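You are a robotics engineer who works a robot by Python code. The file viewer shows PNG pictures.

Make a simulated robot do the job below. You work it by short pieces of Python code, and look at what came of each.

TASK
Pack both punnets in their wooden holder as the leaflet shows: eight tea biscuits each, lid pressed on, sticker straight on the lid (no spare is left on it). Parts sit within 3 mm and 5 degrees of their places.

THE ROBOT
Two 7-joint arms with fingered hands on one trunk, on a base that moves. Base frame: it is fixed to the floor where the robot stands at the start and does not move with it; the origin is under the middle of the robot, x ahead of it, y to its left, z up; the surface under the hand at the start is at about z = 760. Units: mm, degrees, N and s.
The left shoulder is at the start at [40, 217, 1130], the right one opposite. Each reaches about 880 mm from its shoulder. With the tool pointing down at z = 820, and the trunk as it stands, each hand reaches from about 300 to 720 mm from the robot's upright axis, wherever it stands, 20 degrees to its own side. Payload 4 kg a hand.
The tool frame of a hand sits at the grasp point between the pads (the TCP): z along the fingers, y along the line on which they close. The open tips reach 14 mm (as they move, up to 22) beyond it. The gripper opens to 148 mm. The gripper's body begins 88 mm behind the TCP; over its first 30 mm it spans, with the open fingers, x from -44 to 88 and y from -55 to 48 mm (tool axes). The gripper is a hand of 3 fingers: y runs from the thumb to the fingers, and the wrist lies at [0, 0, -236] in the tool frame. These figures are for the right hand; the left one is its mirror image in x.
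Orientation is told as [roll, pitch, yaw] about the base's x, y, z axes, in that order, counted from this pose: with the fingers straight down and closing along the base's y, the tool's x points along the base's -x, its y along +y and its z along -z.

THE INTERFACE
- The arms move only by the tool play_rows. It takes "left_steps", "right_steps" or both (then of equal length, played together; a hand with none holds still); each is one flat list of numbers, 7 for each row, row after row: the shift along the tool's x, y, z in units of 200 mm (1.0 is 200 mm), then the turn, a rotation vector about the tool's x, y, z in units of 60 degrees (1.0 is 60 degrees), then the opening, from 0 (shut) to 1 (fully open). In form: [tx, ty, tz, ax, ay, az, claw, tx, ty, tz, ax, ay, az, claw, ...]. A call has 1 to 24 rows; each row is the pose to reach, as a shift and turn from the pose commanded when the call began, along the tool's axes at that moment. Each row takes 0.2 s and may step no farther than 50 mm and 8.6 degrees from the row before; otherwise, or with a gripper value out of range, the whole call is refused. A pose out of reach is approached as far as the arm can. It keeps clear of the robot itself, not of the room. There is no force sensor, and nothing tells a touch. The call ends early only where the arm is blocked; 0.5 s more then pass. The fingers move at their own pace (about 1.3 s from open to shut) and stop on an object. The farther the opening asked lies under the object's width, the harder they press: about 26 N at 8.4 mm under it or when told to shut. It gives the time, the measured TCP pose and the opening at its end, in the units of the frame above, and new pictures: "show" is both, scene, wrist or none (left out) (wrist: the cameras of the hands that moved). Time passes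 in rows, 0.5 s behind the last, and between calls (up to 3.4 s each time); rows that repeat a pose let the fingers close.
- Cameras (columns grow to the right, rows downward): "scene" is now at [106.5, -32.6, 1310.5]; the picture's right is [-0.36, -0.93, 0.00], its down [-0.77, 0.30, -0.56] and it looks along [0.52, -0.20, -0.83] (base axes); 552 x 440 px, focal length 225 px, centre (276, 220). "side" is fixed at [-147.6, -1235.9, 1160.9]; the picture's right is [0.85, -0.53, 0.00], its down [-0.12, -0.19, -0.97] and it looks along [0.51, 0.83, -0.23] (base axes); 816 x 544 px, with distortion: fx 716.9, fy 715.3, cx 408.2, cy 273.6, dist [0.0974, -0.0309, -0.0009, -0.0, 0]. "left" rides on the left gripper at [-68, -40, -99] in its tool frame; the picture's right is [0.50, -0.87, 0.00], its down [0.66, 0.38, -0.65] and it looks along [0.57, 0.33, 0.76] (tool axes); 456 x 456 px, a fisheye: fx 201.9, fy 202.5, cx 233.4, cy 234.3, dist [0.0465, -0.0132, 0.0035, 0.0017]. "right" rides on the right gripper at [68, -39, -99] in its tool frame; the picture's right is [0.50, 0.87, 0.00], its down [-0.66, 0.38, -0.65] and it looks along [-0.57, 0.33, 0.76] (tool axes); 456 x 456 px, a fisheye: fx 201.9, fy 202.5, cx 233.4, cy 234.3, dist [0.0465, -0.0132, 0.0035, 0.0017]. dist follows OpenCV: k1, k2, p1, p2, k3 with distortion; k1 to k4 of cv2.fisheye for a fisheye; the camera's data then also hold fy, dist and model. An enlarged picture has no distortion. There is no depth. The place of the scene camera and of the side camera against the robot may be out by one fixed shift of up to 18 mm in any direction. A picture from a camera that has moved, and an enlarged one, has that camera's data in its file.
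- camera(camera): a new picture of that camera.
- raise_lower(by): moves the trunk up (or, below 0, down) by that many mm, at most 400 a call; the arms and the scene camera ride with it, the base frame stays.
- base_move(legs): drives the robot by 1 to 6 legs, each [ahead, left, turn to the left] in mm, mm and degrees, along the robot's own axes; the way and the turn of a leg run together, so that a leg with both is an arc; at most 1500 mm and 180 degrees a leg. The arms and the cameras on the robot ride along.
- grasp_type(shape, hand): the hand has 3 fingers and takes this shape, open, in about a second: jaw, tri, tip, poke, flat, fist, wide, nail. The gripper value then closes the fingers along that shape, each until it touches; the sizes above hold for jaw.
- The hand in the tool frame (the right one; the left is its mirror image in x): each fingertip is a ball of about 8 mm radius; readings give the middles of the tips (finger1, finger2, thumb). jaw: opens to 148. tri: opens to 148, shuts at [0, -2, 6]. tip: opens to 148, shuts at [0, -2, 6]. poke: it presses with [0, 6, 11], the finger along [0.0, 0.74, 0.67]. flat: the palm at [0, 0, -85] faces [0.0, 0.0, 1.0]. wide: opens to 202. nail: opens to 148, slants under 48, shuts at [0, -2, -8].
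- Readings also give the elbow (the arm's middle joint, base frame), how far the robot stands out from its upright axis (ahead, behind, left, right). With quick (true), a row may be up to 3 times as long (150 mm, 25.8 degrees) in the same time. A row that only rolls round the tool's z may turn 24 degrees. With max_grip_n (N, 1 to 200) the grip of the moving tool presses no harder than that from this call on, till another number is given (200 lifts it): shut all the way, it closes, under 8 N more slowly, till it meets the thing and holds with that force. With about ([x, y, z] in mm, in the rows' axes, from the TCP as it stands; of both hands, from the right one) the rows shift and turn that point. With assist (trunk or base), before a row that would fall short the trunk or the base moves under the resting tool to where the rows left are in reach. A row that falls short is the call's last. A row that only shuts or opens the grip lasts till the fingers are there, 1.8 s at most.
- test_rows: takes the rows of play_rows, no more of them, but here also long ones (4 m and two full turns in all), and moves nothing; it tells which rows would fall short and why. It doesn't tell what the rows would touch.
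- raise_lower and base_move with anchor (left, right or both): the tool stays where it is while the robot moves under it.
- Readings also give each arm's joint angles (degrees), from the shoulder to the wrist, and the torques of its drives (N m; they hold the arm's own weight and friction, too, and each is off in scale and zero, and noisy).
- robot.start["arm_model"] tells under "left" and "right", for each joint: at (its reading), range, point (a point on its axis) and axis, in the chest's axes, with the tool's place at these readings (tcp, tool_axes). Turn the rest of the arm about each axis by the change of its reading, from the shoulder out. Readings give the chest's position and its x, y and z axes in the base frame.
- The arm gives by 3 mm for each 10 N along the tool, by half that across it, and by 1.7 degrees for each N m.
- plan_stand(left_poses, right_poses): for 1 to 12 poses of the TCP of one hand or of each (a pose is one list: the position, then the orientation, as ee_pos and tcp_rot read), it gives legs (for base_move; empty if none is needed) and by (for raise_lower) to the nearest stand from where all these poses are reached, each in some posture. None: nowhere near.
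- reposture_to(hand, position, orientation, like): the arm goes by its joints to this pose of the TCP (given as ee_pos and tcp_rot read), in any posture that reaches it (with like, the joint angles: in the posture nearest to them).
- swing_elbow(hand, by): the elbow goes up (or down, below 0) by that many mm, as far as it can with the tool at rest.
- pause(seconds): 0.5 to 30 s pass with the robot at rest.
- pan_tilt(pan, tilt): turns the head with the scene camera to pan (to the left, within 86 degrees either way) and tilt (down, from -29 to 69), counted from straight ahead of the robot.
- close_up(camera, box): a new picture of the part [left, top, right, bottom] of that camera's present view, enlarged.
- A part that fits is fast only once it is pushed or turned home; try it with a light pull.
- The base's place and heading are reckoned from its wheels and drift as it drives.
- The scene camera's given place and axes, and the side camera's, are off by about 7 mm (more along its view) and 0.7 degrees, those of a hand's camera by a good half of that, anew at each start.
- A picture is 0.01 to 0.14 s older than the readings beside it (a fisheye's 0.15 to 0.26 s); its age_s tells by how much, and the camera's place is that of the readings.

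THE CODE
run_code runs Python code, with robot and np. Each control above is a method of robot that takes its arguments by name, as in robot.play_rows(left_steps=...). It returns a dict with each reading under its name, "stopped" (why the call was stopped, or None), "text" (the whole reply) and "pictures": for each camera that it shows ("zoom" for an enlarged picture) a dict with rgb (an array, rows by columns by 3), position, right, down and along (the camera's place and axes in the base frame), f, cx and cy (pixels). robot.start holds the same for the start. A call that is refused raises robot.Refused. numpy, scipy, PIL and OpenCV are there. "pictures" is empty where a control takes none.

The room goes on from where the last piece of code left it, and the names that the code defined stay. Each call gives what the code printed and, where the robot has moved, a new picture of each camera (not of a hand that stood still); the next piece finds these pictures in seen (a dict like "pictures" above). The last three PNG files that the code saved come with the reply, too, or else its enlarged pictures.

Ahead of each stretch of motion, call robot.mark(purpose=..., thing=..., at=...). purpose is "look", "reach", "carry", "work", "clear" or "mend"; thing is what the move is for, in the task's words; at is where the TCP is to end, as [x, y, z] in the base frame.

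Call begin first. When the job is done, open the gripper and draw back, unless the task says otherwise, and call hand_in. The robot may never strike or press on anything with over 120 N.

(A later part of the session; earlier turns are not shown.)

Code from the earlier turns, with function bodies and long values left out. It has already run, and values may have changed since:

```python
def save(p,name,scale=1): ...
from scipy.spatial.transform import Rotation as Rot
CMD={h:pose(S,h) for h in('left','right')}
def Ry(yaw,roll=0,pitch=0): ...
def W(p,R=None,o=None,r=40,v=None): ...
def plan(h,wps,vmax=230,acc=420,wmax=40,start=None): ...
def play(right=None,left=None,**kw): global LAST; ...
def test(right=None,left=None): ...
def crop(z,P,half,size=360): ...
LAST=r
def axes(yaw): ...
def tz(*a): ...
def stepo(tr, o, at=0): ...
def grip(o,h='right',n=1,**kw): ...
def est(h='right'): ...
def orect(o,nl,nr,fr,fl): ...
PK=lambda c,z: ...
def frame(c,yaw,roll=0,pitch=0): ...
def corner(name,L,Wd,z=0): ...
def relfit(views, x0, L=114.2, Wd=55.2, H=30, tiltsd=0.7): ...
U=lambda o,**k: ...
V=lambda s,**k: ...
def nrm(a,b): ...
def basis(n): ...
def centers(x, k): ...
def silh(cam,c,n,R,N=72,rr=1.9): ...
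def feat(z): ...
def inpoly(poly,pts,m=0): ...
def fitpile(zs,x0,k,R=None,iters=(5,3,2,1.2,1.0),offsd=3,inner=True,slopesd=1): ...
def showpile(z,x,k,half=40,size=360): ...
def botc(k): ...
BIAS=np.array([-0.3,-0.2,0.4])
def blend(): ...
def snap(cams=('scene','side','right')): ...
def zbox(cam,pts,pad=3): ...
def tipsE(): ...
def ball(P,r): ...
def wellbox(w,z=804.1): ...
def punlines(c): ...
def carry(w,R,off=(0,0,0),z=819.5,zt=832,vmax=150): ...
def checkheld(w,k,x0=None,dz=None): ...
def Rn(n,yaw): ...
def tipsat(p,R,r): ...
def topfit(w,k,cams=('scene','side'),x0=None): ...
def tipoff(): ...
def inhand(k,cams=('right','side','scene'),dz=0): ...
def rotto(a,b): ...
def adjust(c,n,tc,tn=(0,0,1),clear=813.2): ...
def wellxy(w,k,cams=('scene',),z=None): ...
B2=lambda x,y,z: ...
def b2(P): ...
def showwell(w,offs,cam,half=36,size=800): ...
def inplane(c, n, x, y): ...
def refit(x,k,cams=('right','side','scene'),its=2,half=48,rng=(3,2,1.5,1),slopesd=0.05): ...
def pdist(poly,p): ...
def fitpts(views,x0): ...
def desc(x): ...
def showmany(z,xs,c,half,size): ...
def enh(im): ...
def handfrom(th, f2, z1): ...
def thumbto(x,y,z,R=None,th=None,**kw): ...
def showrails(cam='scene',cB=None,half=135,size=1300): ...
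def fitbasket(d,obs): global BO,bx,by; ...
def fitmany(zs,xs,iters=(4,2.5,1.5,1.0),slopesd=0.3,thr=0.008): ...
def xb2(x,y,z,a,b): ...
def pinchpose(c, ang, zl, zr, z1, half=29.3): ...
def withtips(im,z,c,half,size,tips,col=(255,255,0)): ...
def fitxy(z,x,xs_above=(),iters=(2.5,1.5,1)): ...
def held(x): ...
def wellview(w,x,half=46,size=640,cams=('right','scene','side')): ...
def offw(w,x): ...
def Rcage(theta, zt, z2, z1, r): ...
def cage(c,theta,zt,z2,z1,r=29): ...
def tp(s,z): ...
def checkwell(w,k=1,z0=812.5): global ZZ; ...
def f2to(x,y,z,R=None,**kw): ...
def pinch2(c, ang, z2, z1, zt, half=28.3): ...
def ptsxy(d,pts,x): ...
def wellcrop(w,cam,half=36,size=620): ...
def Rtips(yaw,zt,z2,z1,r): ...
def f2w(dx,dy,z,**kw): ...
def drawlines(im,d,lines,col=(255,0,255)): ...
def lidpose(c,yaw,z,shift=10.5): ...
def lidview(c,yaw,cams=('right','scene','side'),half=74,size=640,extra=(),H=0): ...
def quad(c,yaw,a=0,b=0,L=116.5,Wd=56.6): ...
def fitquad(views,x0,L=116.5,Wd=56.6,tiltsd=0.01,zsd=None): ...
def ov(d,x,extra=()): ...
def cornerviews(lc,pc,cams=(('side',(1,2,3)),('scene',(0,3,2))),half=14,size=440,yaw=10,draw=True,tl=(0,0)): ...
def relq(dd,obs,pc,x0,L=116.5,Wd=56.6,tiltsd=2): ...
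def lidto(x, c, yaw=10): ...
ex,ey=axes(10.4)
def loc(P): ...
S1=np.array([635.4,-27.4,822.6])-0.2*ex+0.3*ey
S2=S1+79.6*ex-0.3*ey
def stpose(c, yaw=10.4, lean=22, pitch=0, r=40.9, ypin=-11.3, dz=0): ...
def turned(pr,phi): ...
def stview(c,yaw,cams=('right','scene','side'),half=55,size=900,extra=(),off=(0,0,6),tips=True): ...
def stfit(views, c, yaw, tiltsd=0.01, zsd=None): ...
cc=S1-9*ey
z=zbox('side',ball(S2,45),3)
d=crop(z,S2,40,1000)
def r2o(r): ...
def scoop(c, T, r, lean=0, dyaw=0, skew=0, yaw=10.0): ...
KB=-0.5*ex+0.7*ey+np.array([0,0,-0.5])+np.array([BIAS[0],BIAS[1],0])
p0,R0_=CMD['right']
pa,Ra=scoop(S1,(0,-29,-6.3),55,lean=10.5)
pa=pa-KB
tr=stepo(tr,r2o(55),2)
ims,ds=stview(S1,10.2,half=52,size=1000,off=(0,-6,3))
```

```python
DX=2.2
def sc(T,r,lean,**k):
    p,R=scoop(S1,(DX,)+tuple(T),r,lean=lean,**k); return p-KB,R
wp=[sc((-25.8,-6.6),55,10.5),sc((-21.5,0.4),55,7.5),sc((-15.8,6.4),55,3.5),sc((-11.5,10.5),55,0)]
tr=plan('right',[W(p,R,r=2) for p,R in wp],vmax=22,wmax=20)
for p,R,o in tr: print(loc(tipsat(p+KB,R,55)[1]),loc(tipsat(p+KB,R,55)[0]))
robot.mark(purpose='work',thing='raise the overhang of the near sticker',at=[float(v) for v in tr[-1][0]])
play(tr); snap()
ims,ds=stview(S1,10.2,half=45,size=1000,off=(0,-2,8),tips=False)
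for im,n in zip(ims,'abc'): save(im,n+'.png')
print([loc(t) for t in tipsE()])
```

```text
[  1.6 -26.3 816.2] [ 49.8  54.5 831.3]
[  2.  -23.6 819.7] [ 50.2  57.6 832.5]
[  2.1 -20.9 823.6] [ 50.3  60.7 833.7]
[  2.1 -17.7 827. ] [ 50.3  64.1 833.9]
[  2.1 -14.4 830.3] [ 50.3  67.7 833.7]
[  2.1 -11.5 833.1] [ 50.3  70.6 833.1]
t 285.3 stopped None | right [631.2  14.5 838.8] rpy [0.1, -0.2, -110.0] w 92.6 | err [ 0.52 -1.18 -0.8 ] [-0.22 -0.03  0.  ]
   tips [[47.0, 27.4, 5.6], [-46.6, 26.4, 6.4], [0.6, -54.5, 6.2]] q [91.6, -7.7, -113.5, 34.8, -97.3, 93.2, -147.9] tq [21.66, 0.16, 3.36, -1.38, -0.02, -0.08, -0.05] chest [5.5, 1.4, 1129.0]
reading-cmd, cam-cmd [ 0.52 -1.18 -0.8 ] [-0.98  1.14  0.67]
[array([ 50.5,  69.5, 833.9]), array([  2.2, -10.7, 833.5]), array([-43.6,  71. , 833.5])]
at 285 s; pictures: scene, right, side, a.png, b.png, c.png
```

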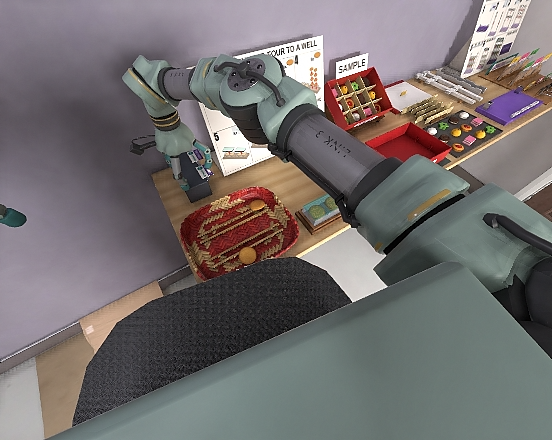

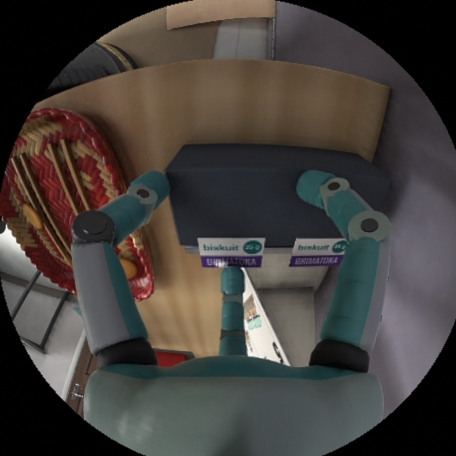

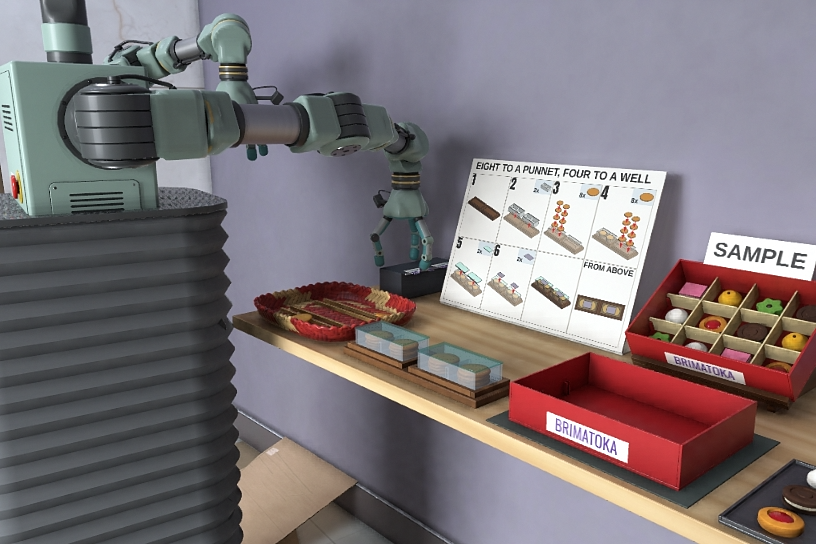

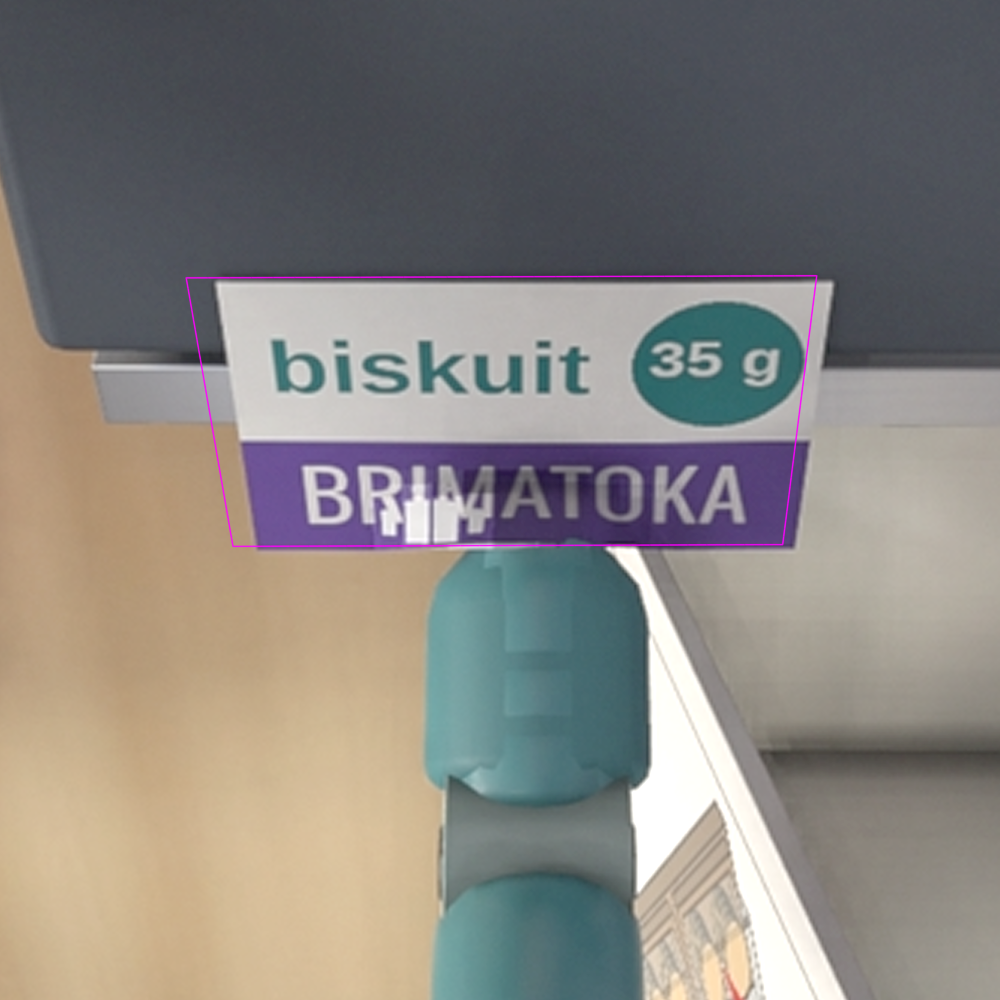

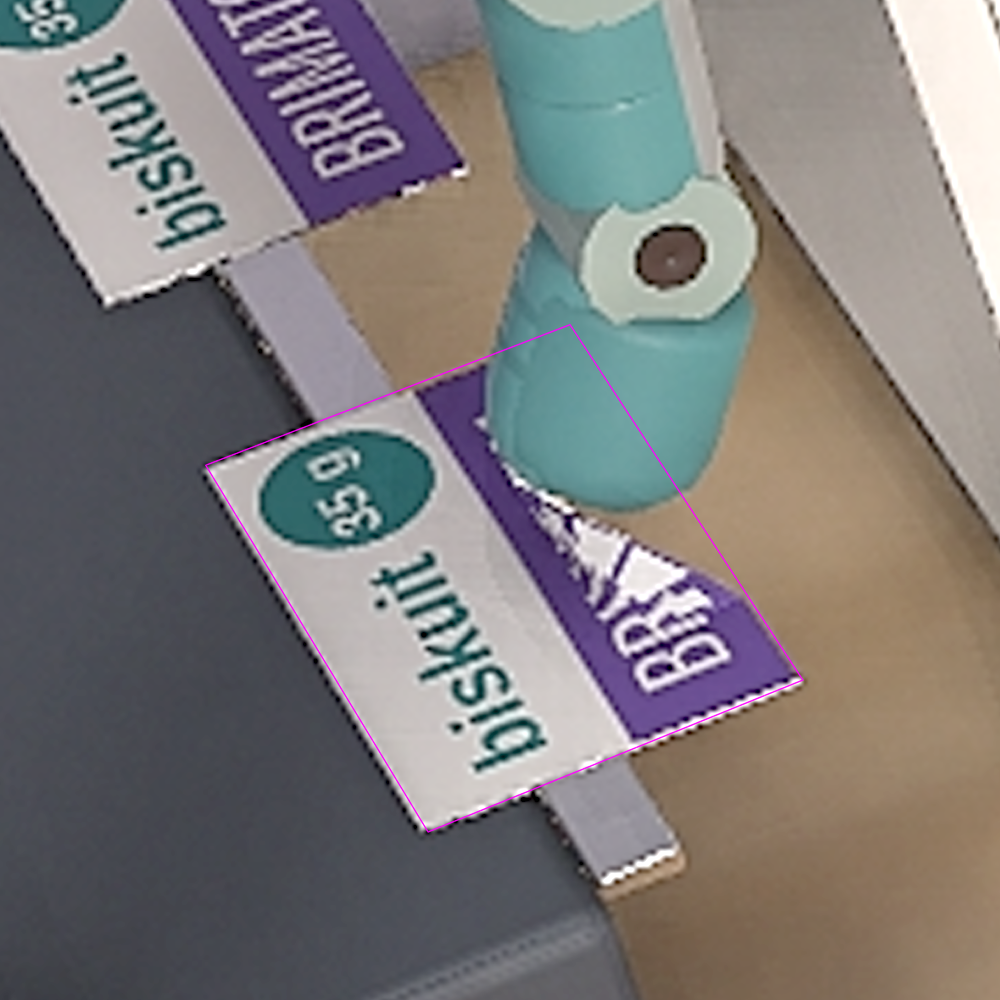

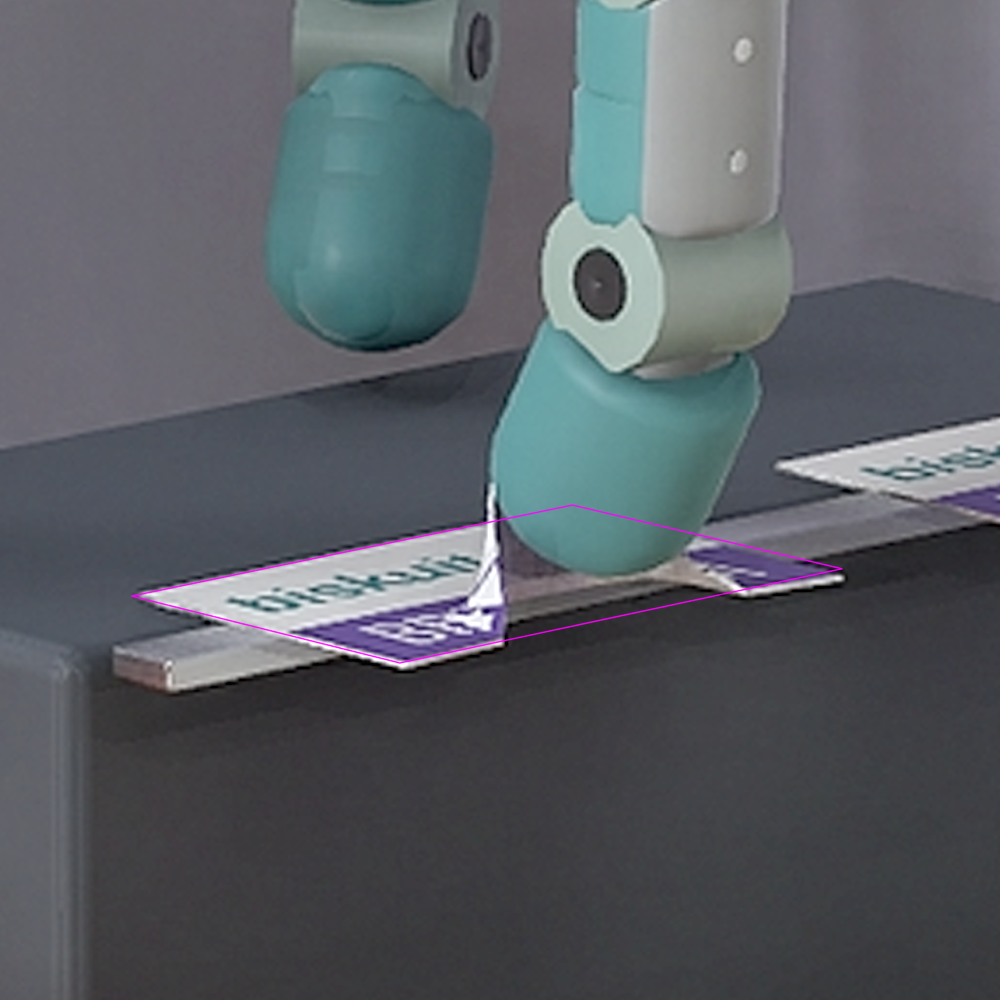

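```python
DX=1.2
rs=[54,52,49,45.5,42,38.5,35,31.5,28,24.5,21.5,19,17]
tr=[sc((-11.5-min(1,(i+1)/3),10.3),r,0)+(r2o(r),) for i,r in enumerate(rs)][1:]
print([round(t[2],1) for t in tr])
robot.mark(purpose='reach',thing='pinch the overhang of the near sticker',at=[float(v) for v in tr[-1][0]])
play(tr,max_grip_n=10); snap()
ims,ds=stview(S1,10.2,half=45,size=1000,off=(0,-2,8),tips=False)
for im,n in zip(ims,'abc'): save(im,n+'.png')
print([loc(t) for t in tipsE()],LAST['stands out'])
```

```text
[86.0, 80.6, 74.2, 67.5, 60.6, 53.6, 46.7, 39.7, 32.8, 26.8, 21.8, 17.9]
t 288.4 stopped None | right [636.5 -22.7 838.6] rpy [0.1, -0.2, -110.0] w 18.9 | err [ 0.03  0.2  -0.8 ] [-0.22 -0.03  0.  ]
   tips [[9.9, 5.2, 3.2], [-10.0, 5.1, 3.3], [0.0, -14.1, 5.1]] q [92.6, -1.7, -113.5, 41.2, -97.5, 91.5, -147.1] tq [21.8, -0.69, 3.53, -1.75, 0.03, 0.06, -0.15] chest [5.5, 1.3, 1129.0]
reading-cmd, cam-cmd [ 0.03  0.2  -0.8 ] [-1.66  1.46 -0.36]
[array([ 11. ,  10.4, 835.9]), array([  0.9,  -6.7, 835.9]), array([-10.7,  11.6, 834.1])] [686.0, 276.0, 593.0, 276.0]
at 288 s; pictures: scene, right, side, a.png, b.png, c.png
```

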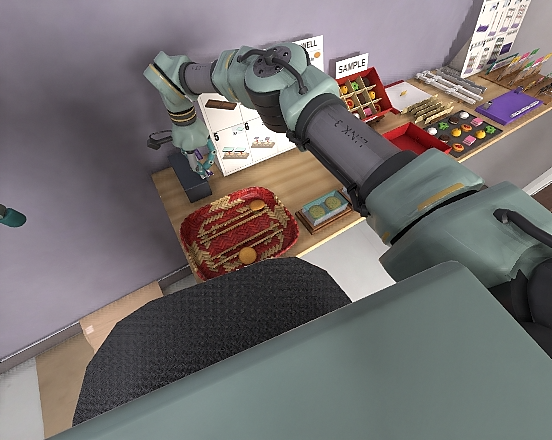

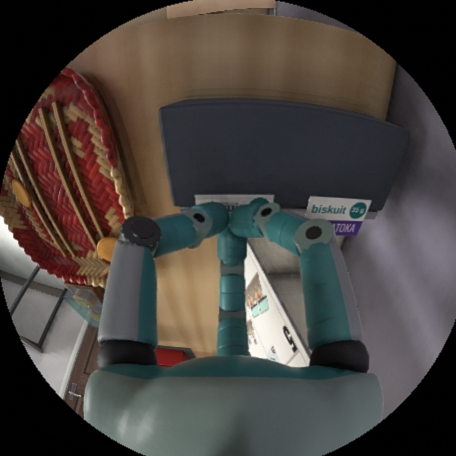

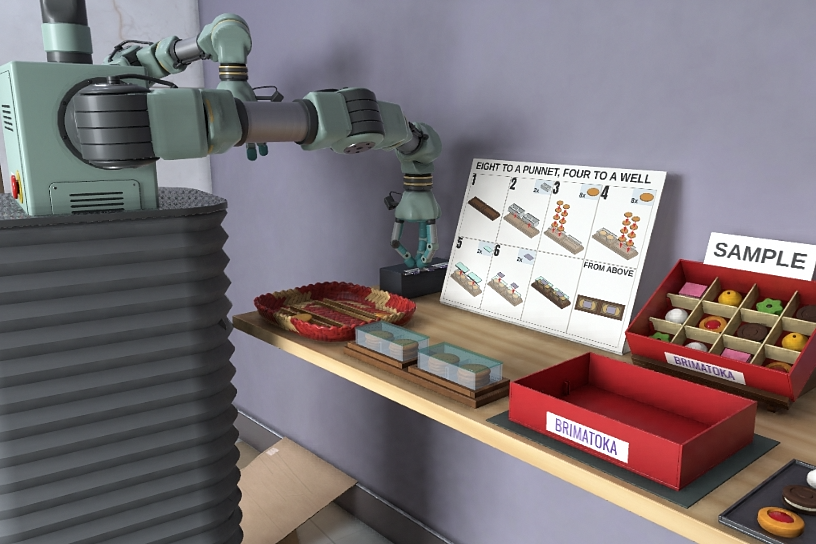

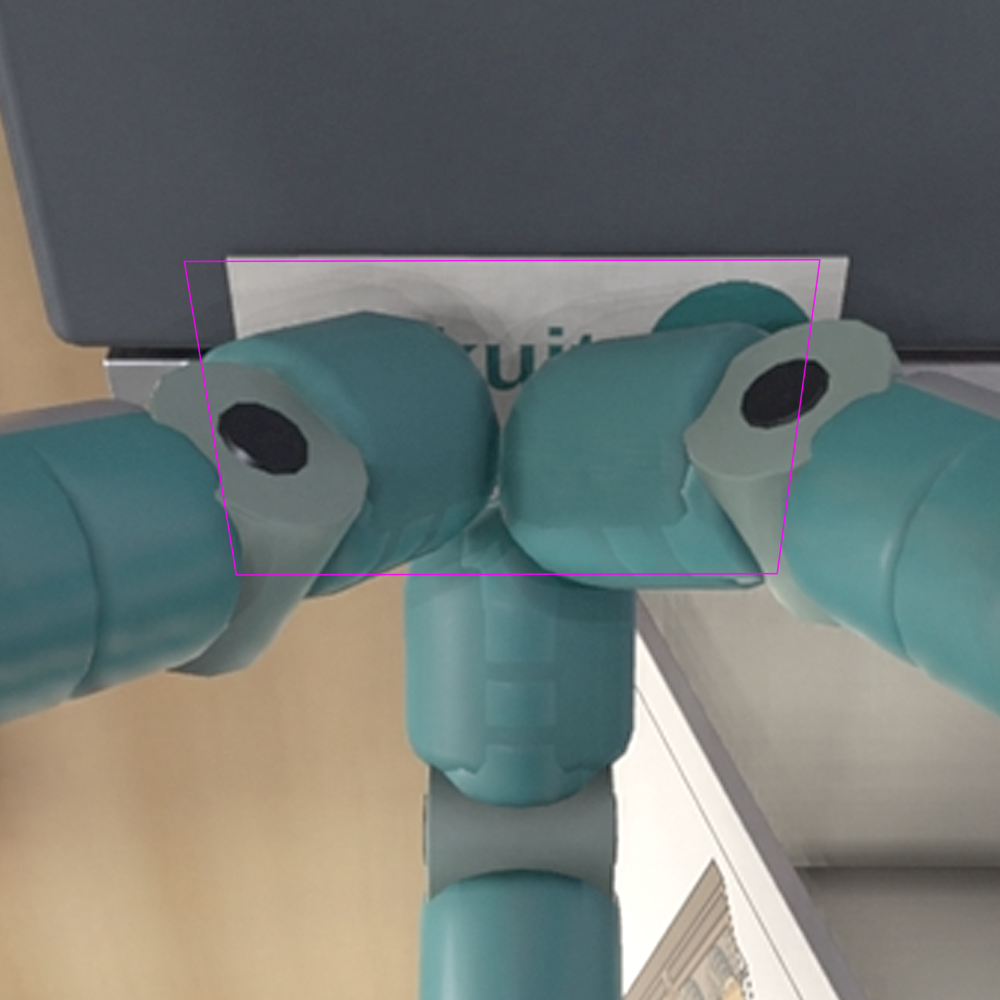

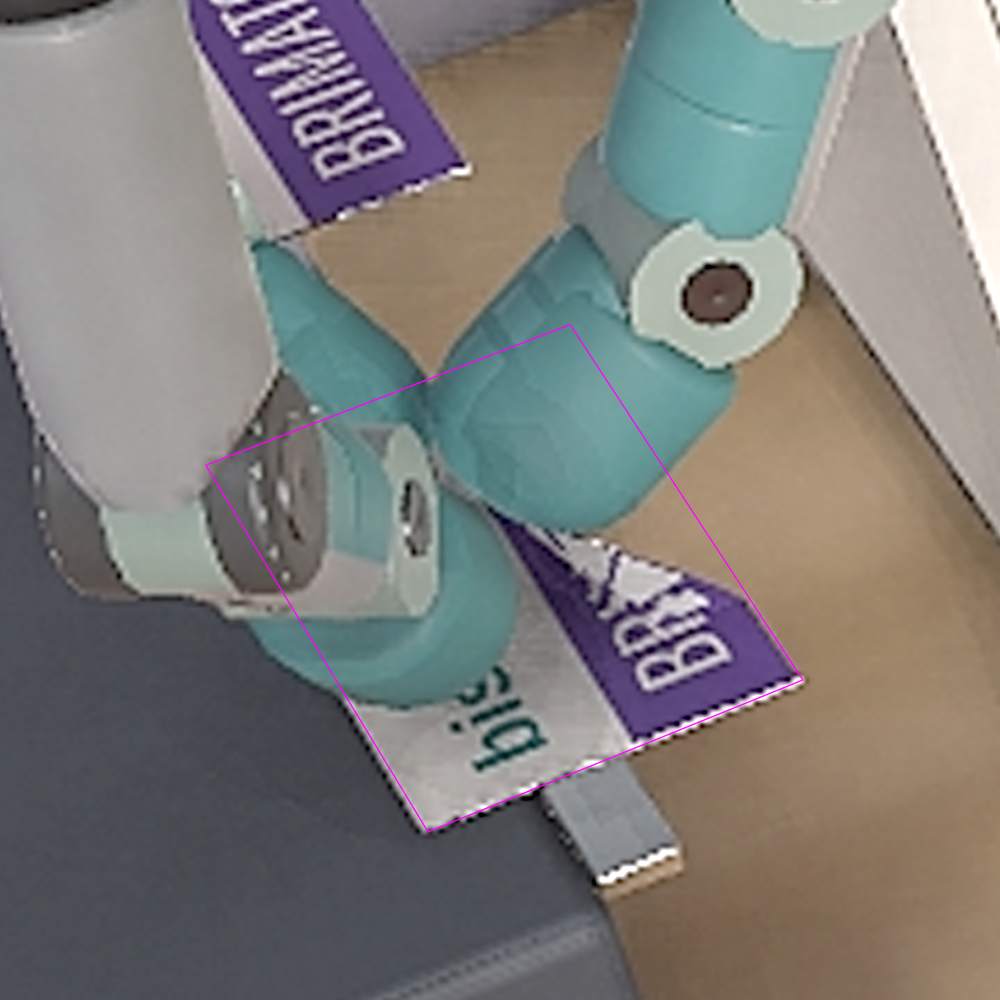

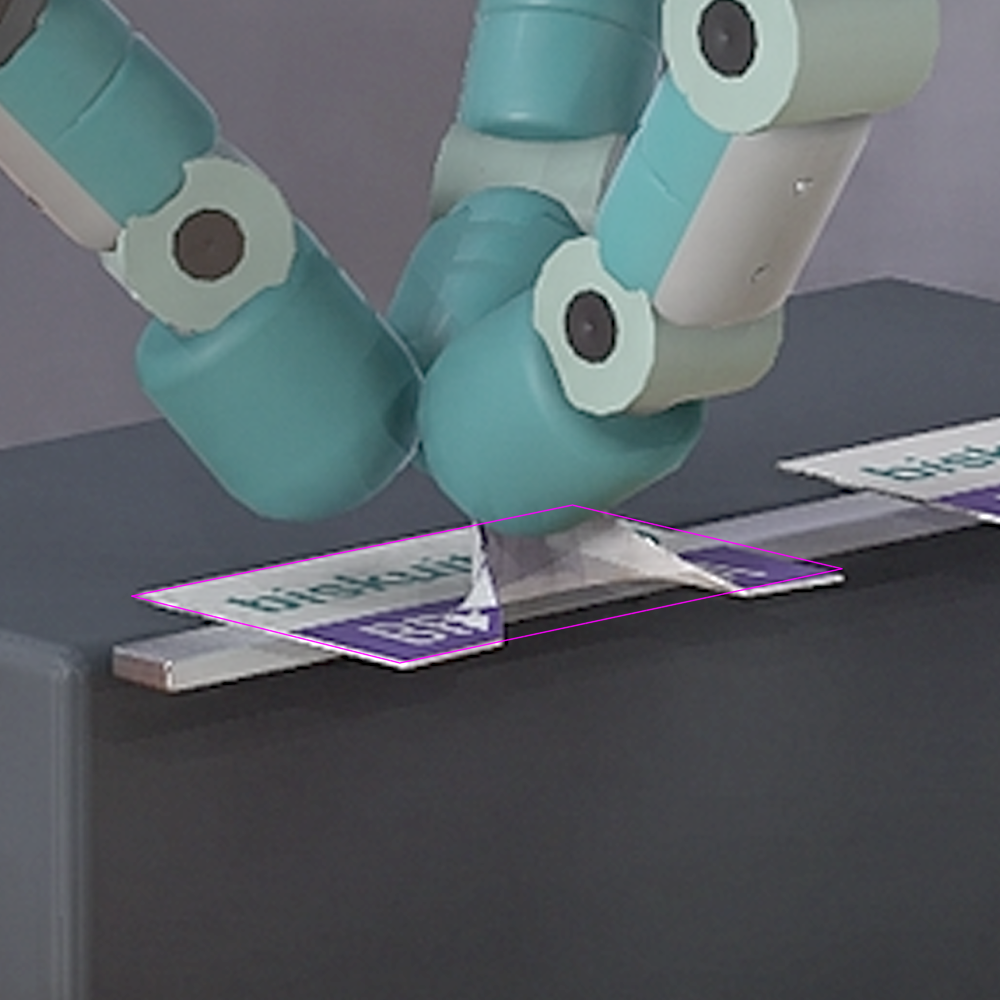

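```python
r=robot.camera(camera='right'); print(r['text'][:900])
cc=S1+[0,0,12]
out=[]
for cam,h in(('side',22),('scene',24),('right',16)):
    z=zbox(cam,ball(cc,40),3); d=crop(z,cc,h,900); im=enh(d['rgb']).copy()
    L=[np.array([S1-9*ex,S1-9*ex+[0,0,17.8],S1+9*ex+[0,0,17.8],S1+9*ex,S1-9*ex])]
    out.append(drawlines(im,d,L,(255,255,0)))
for im,n in zip(out,'abc'): save(im,n+'.png')
```

```text
taken
at 288 s; pictures: a.png, b.png, c.png
```

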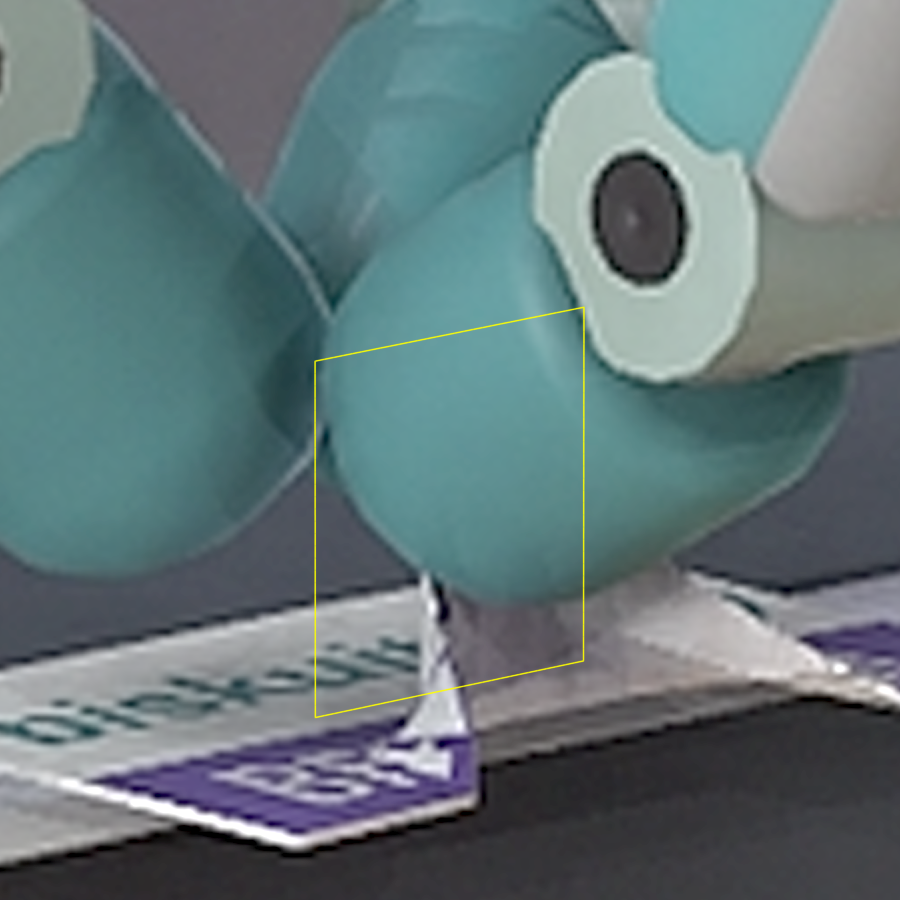

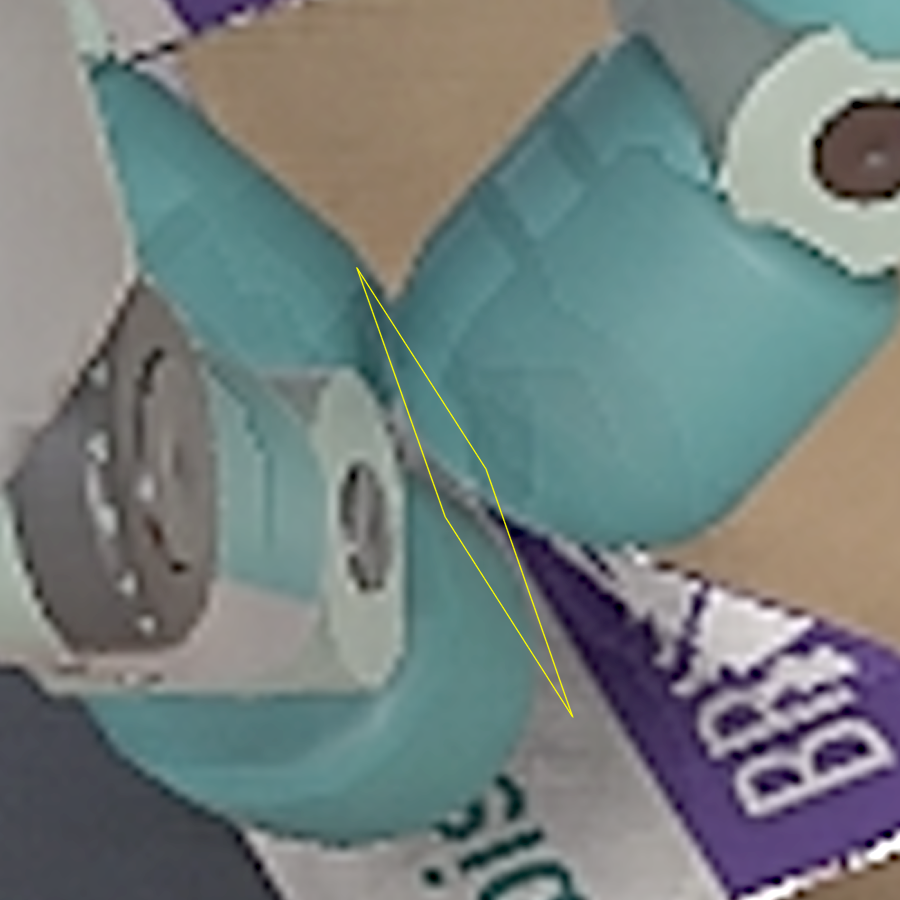

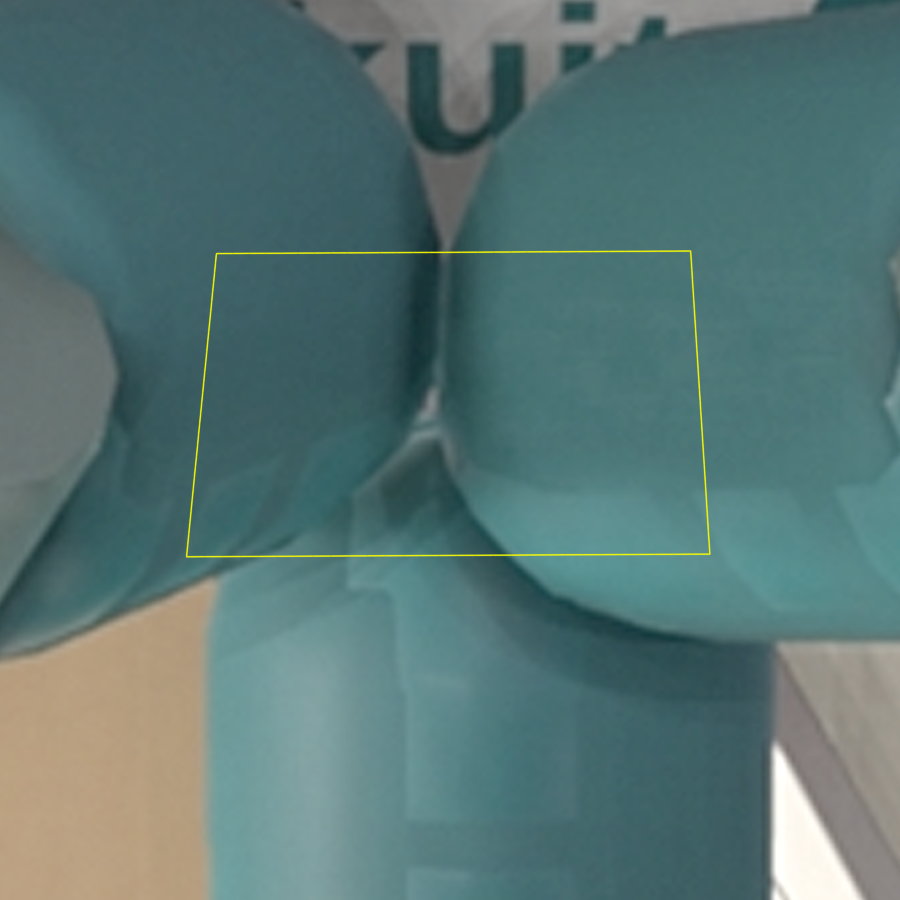

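```python
DX=1.9
a=sc((-14.5,9.0),20,2); b=sc((-14.5,6.0),20,5); c=sc((-10.0,6.0),11.5,5)
p,R=CMD['right']
robot.mark(purpose='mend',thing='deeper pinch on the near sticker',at=[float(v) for v in c[0]])
play([(p,R,26.),a+(26.,),b+(26.,),((b[0]+c[0])/2,c[1],26.),c+(0.,),c+(0.,)],max_grip_n=10); snap()
print([loc(t) for t in tipsE()],LAST['stands out'])
def pinchview(c,cc,e=ex,hs=(24,26,20)):
    out=[]
    for cam,h in zip(('side','scene','right'),hs):
        z=zbox(cam,ball(cc,h+15),3); d=crop(z,cc,h,900); im=enh(d['rgb']).copy()
        L=[np.array([c-9*e,c-9*e+[0,0,17.8],c+9*e+[0,0,17.8],c+9*e,c-9*e])]
        out.append(drawlines(im,d,L,(255,255,0)))
    for im,n in zip(out,'abc'): save(im,n+'.png')
pinchview(S1,S1+[0,0,10])
```

```text
t 290.5 stopped None | right [637.5 -27.5 836.3] rpy [-2.4, 4.2, -110.1] w 2.9 | err [-0.28 -1.21  0.22] [-0.16 -0.05 -0.01]
   tips [[9.1, 4.9, 5.8], [-8.4, 4.3, 7.1], [-0.1, -10.8, 6.1]] q [91.6, 1.6, -110.6, 42.8, -95.5, 89.1, -148.1] tq [21.46, -0.67, 3.93, -0.5, 0.26, -0.01, -0.09] chest [5.5, 1.0, 1129.0]
reading-cmd, cam-cmd [-0.28 -1.21  0.22] [-1.26 -0.76  0.88]
[array([ 10.8,   5.6, 831.3]), array([  1.5,  -9. , 828.7]), array([ -7.4,   5.6, 830.9])] [689.0, 276.0, 593.0, 280.0]
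at 290 s; pictures: scene, right, side, a.png, b.png, c.png
```

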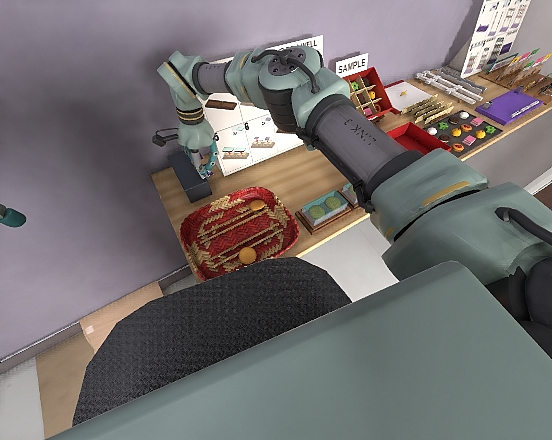

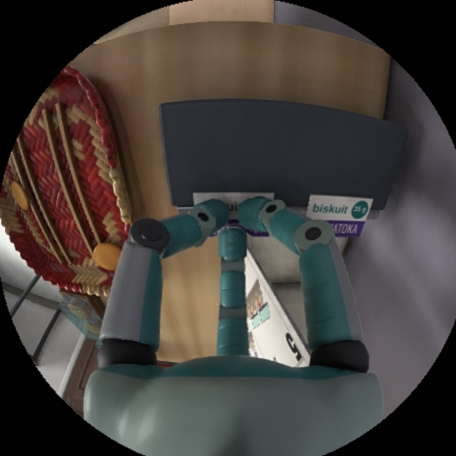

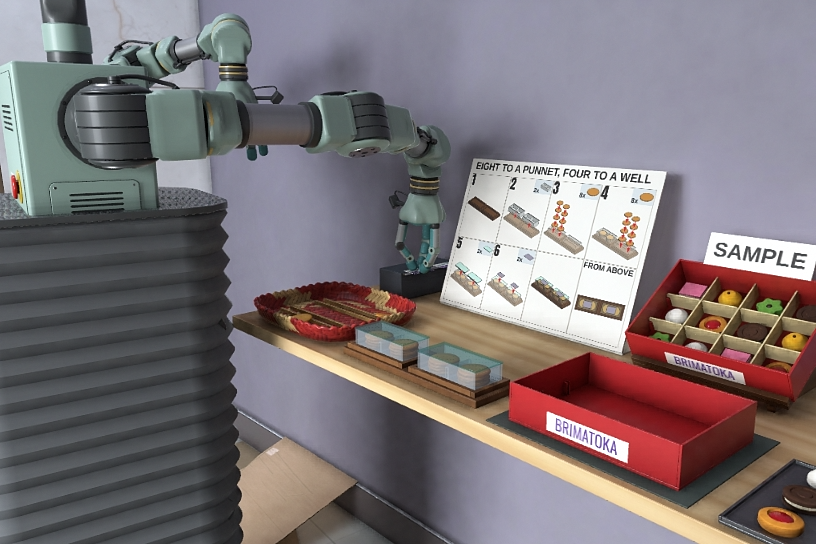

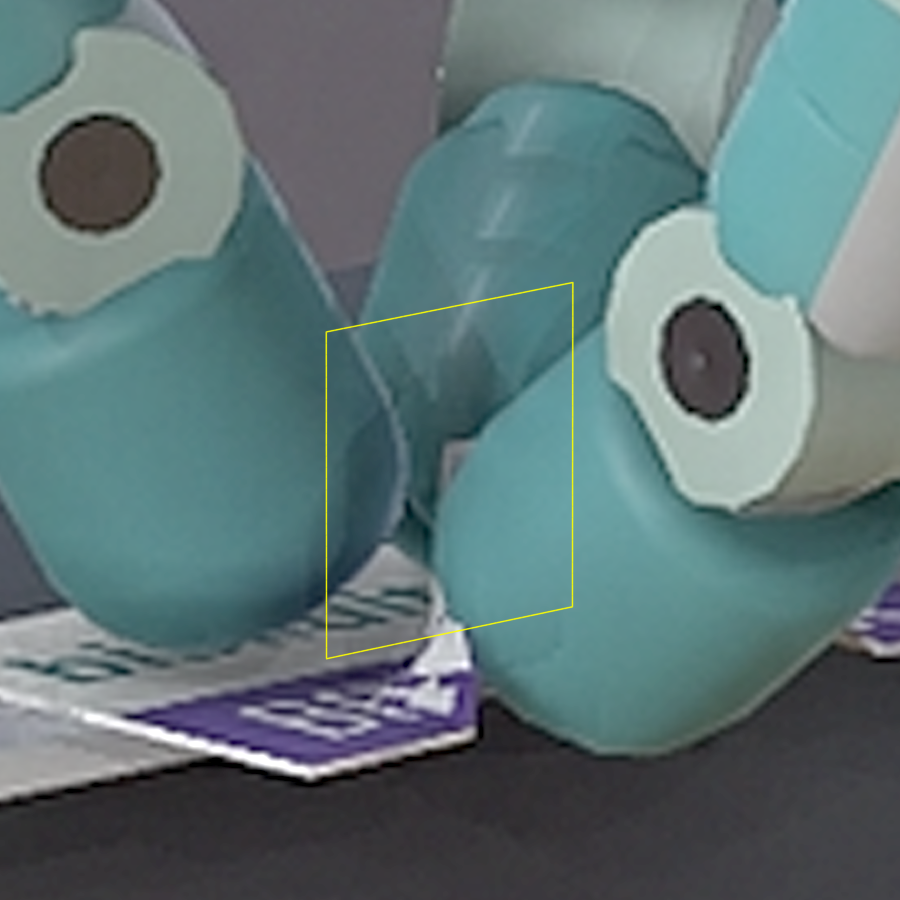

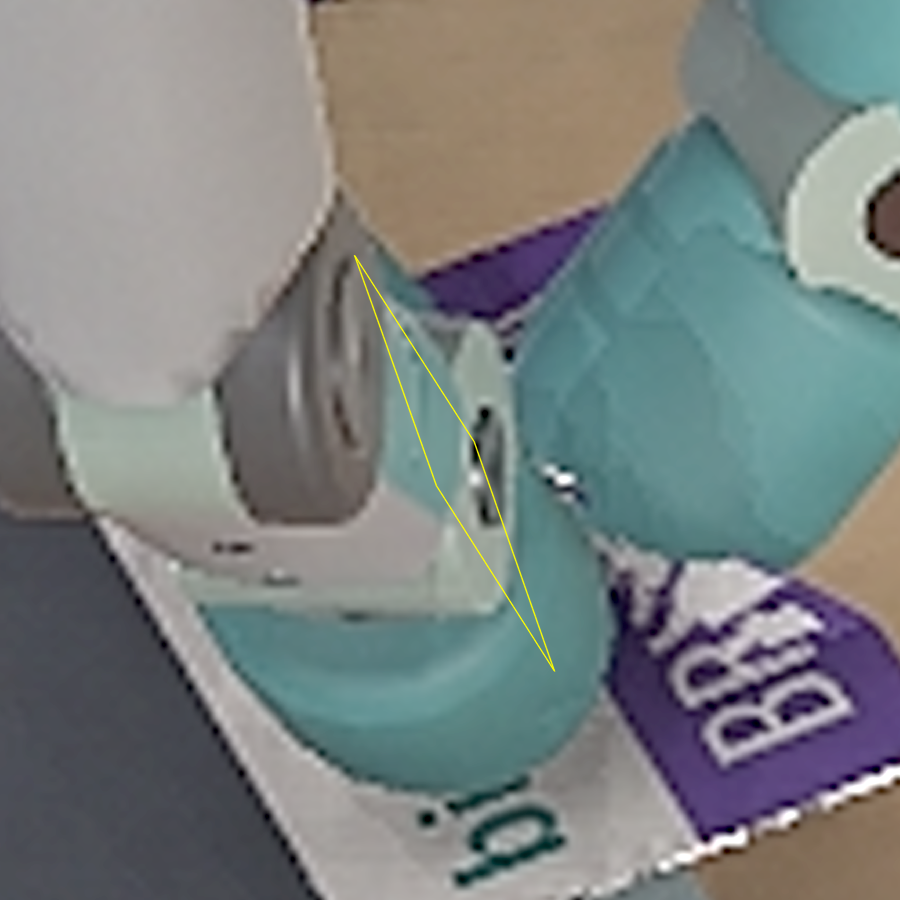

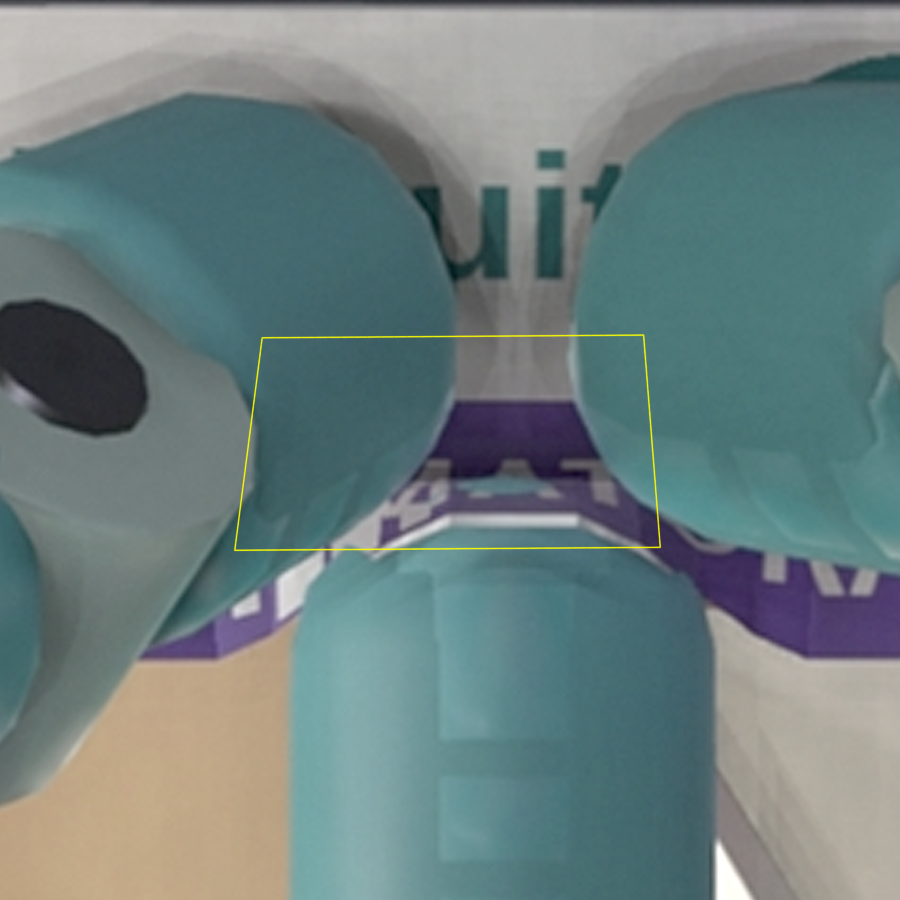

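```python
p,R=CMD['right']; e1,e2=axes(10)
tr=[(p-2*e2,R,0.),(p-4*e2,R,0.),(p-4*e2,R,0.)]
robot.mark(purpose='work',thing='peel the near sticker',at=[float(v) for v in tr[-1][0]])
play(tr); snap()
print([loc(t) for t in tipsE()],LAST['stands out'])
pinchview(S1-5.9*ey,S1+[0,0,8]-4*ey)
```

```text
t 292.3 stopped None | right [637.8 -29.5 835.3] rpy [-2.4, 4.2, -110.0] w 2.6 | err [-0.67  0.73 -0.78] [-0.16 -0.05  0.09]
   tips [[6.0, 2.7, 5.2], [-7.3, 3.9, 6.5], [-0.8, -8.7, 4.0]] q [91.5, 1.7, -110.7, 42.6, -95.4, 89.2, -148.6] tq [22.19, -1.6, 4.5, -1.47, 0.17, -0.31, -0.13] chest [5.5, 0.9, 1129.0]
reading-cmd, cam-cmd [-0.67  0.73 -0.78] [-1.08  0.29 -0.31]
[array([  7.4,   1. , 831. ]), array([  1.8, -10.9, 828.7]), array([ -5.8,   0.8, 832.2])] [690.0, 276.0, 593.0, 280.0]
at 292 s; pictures: scene, side, a.png, b.png, c.png
```

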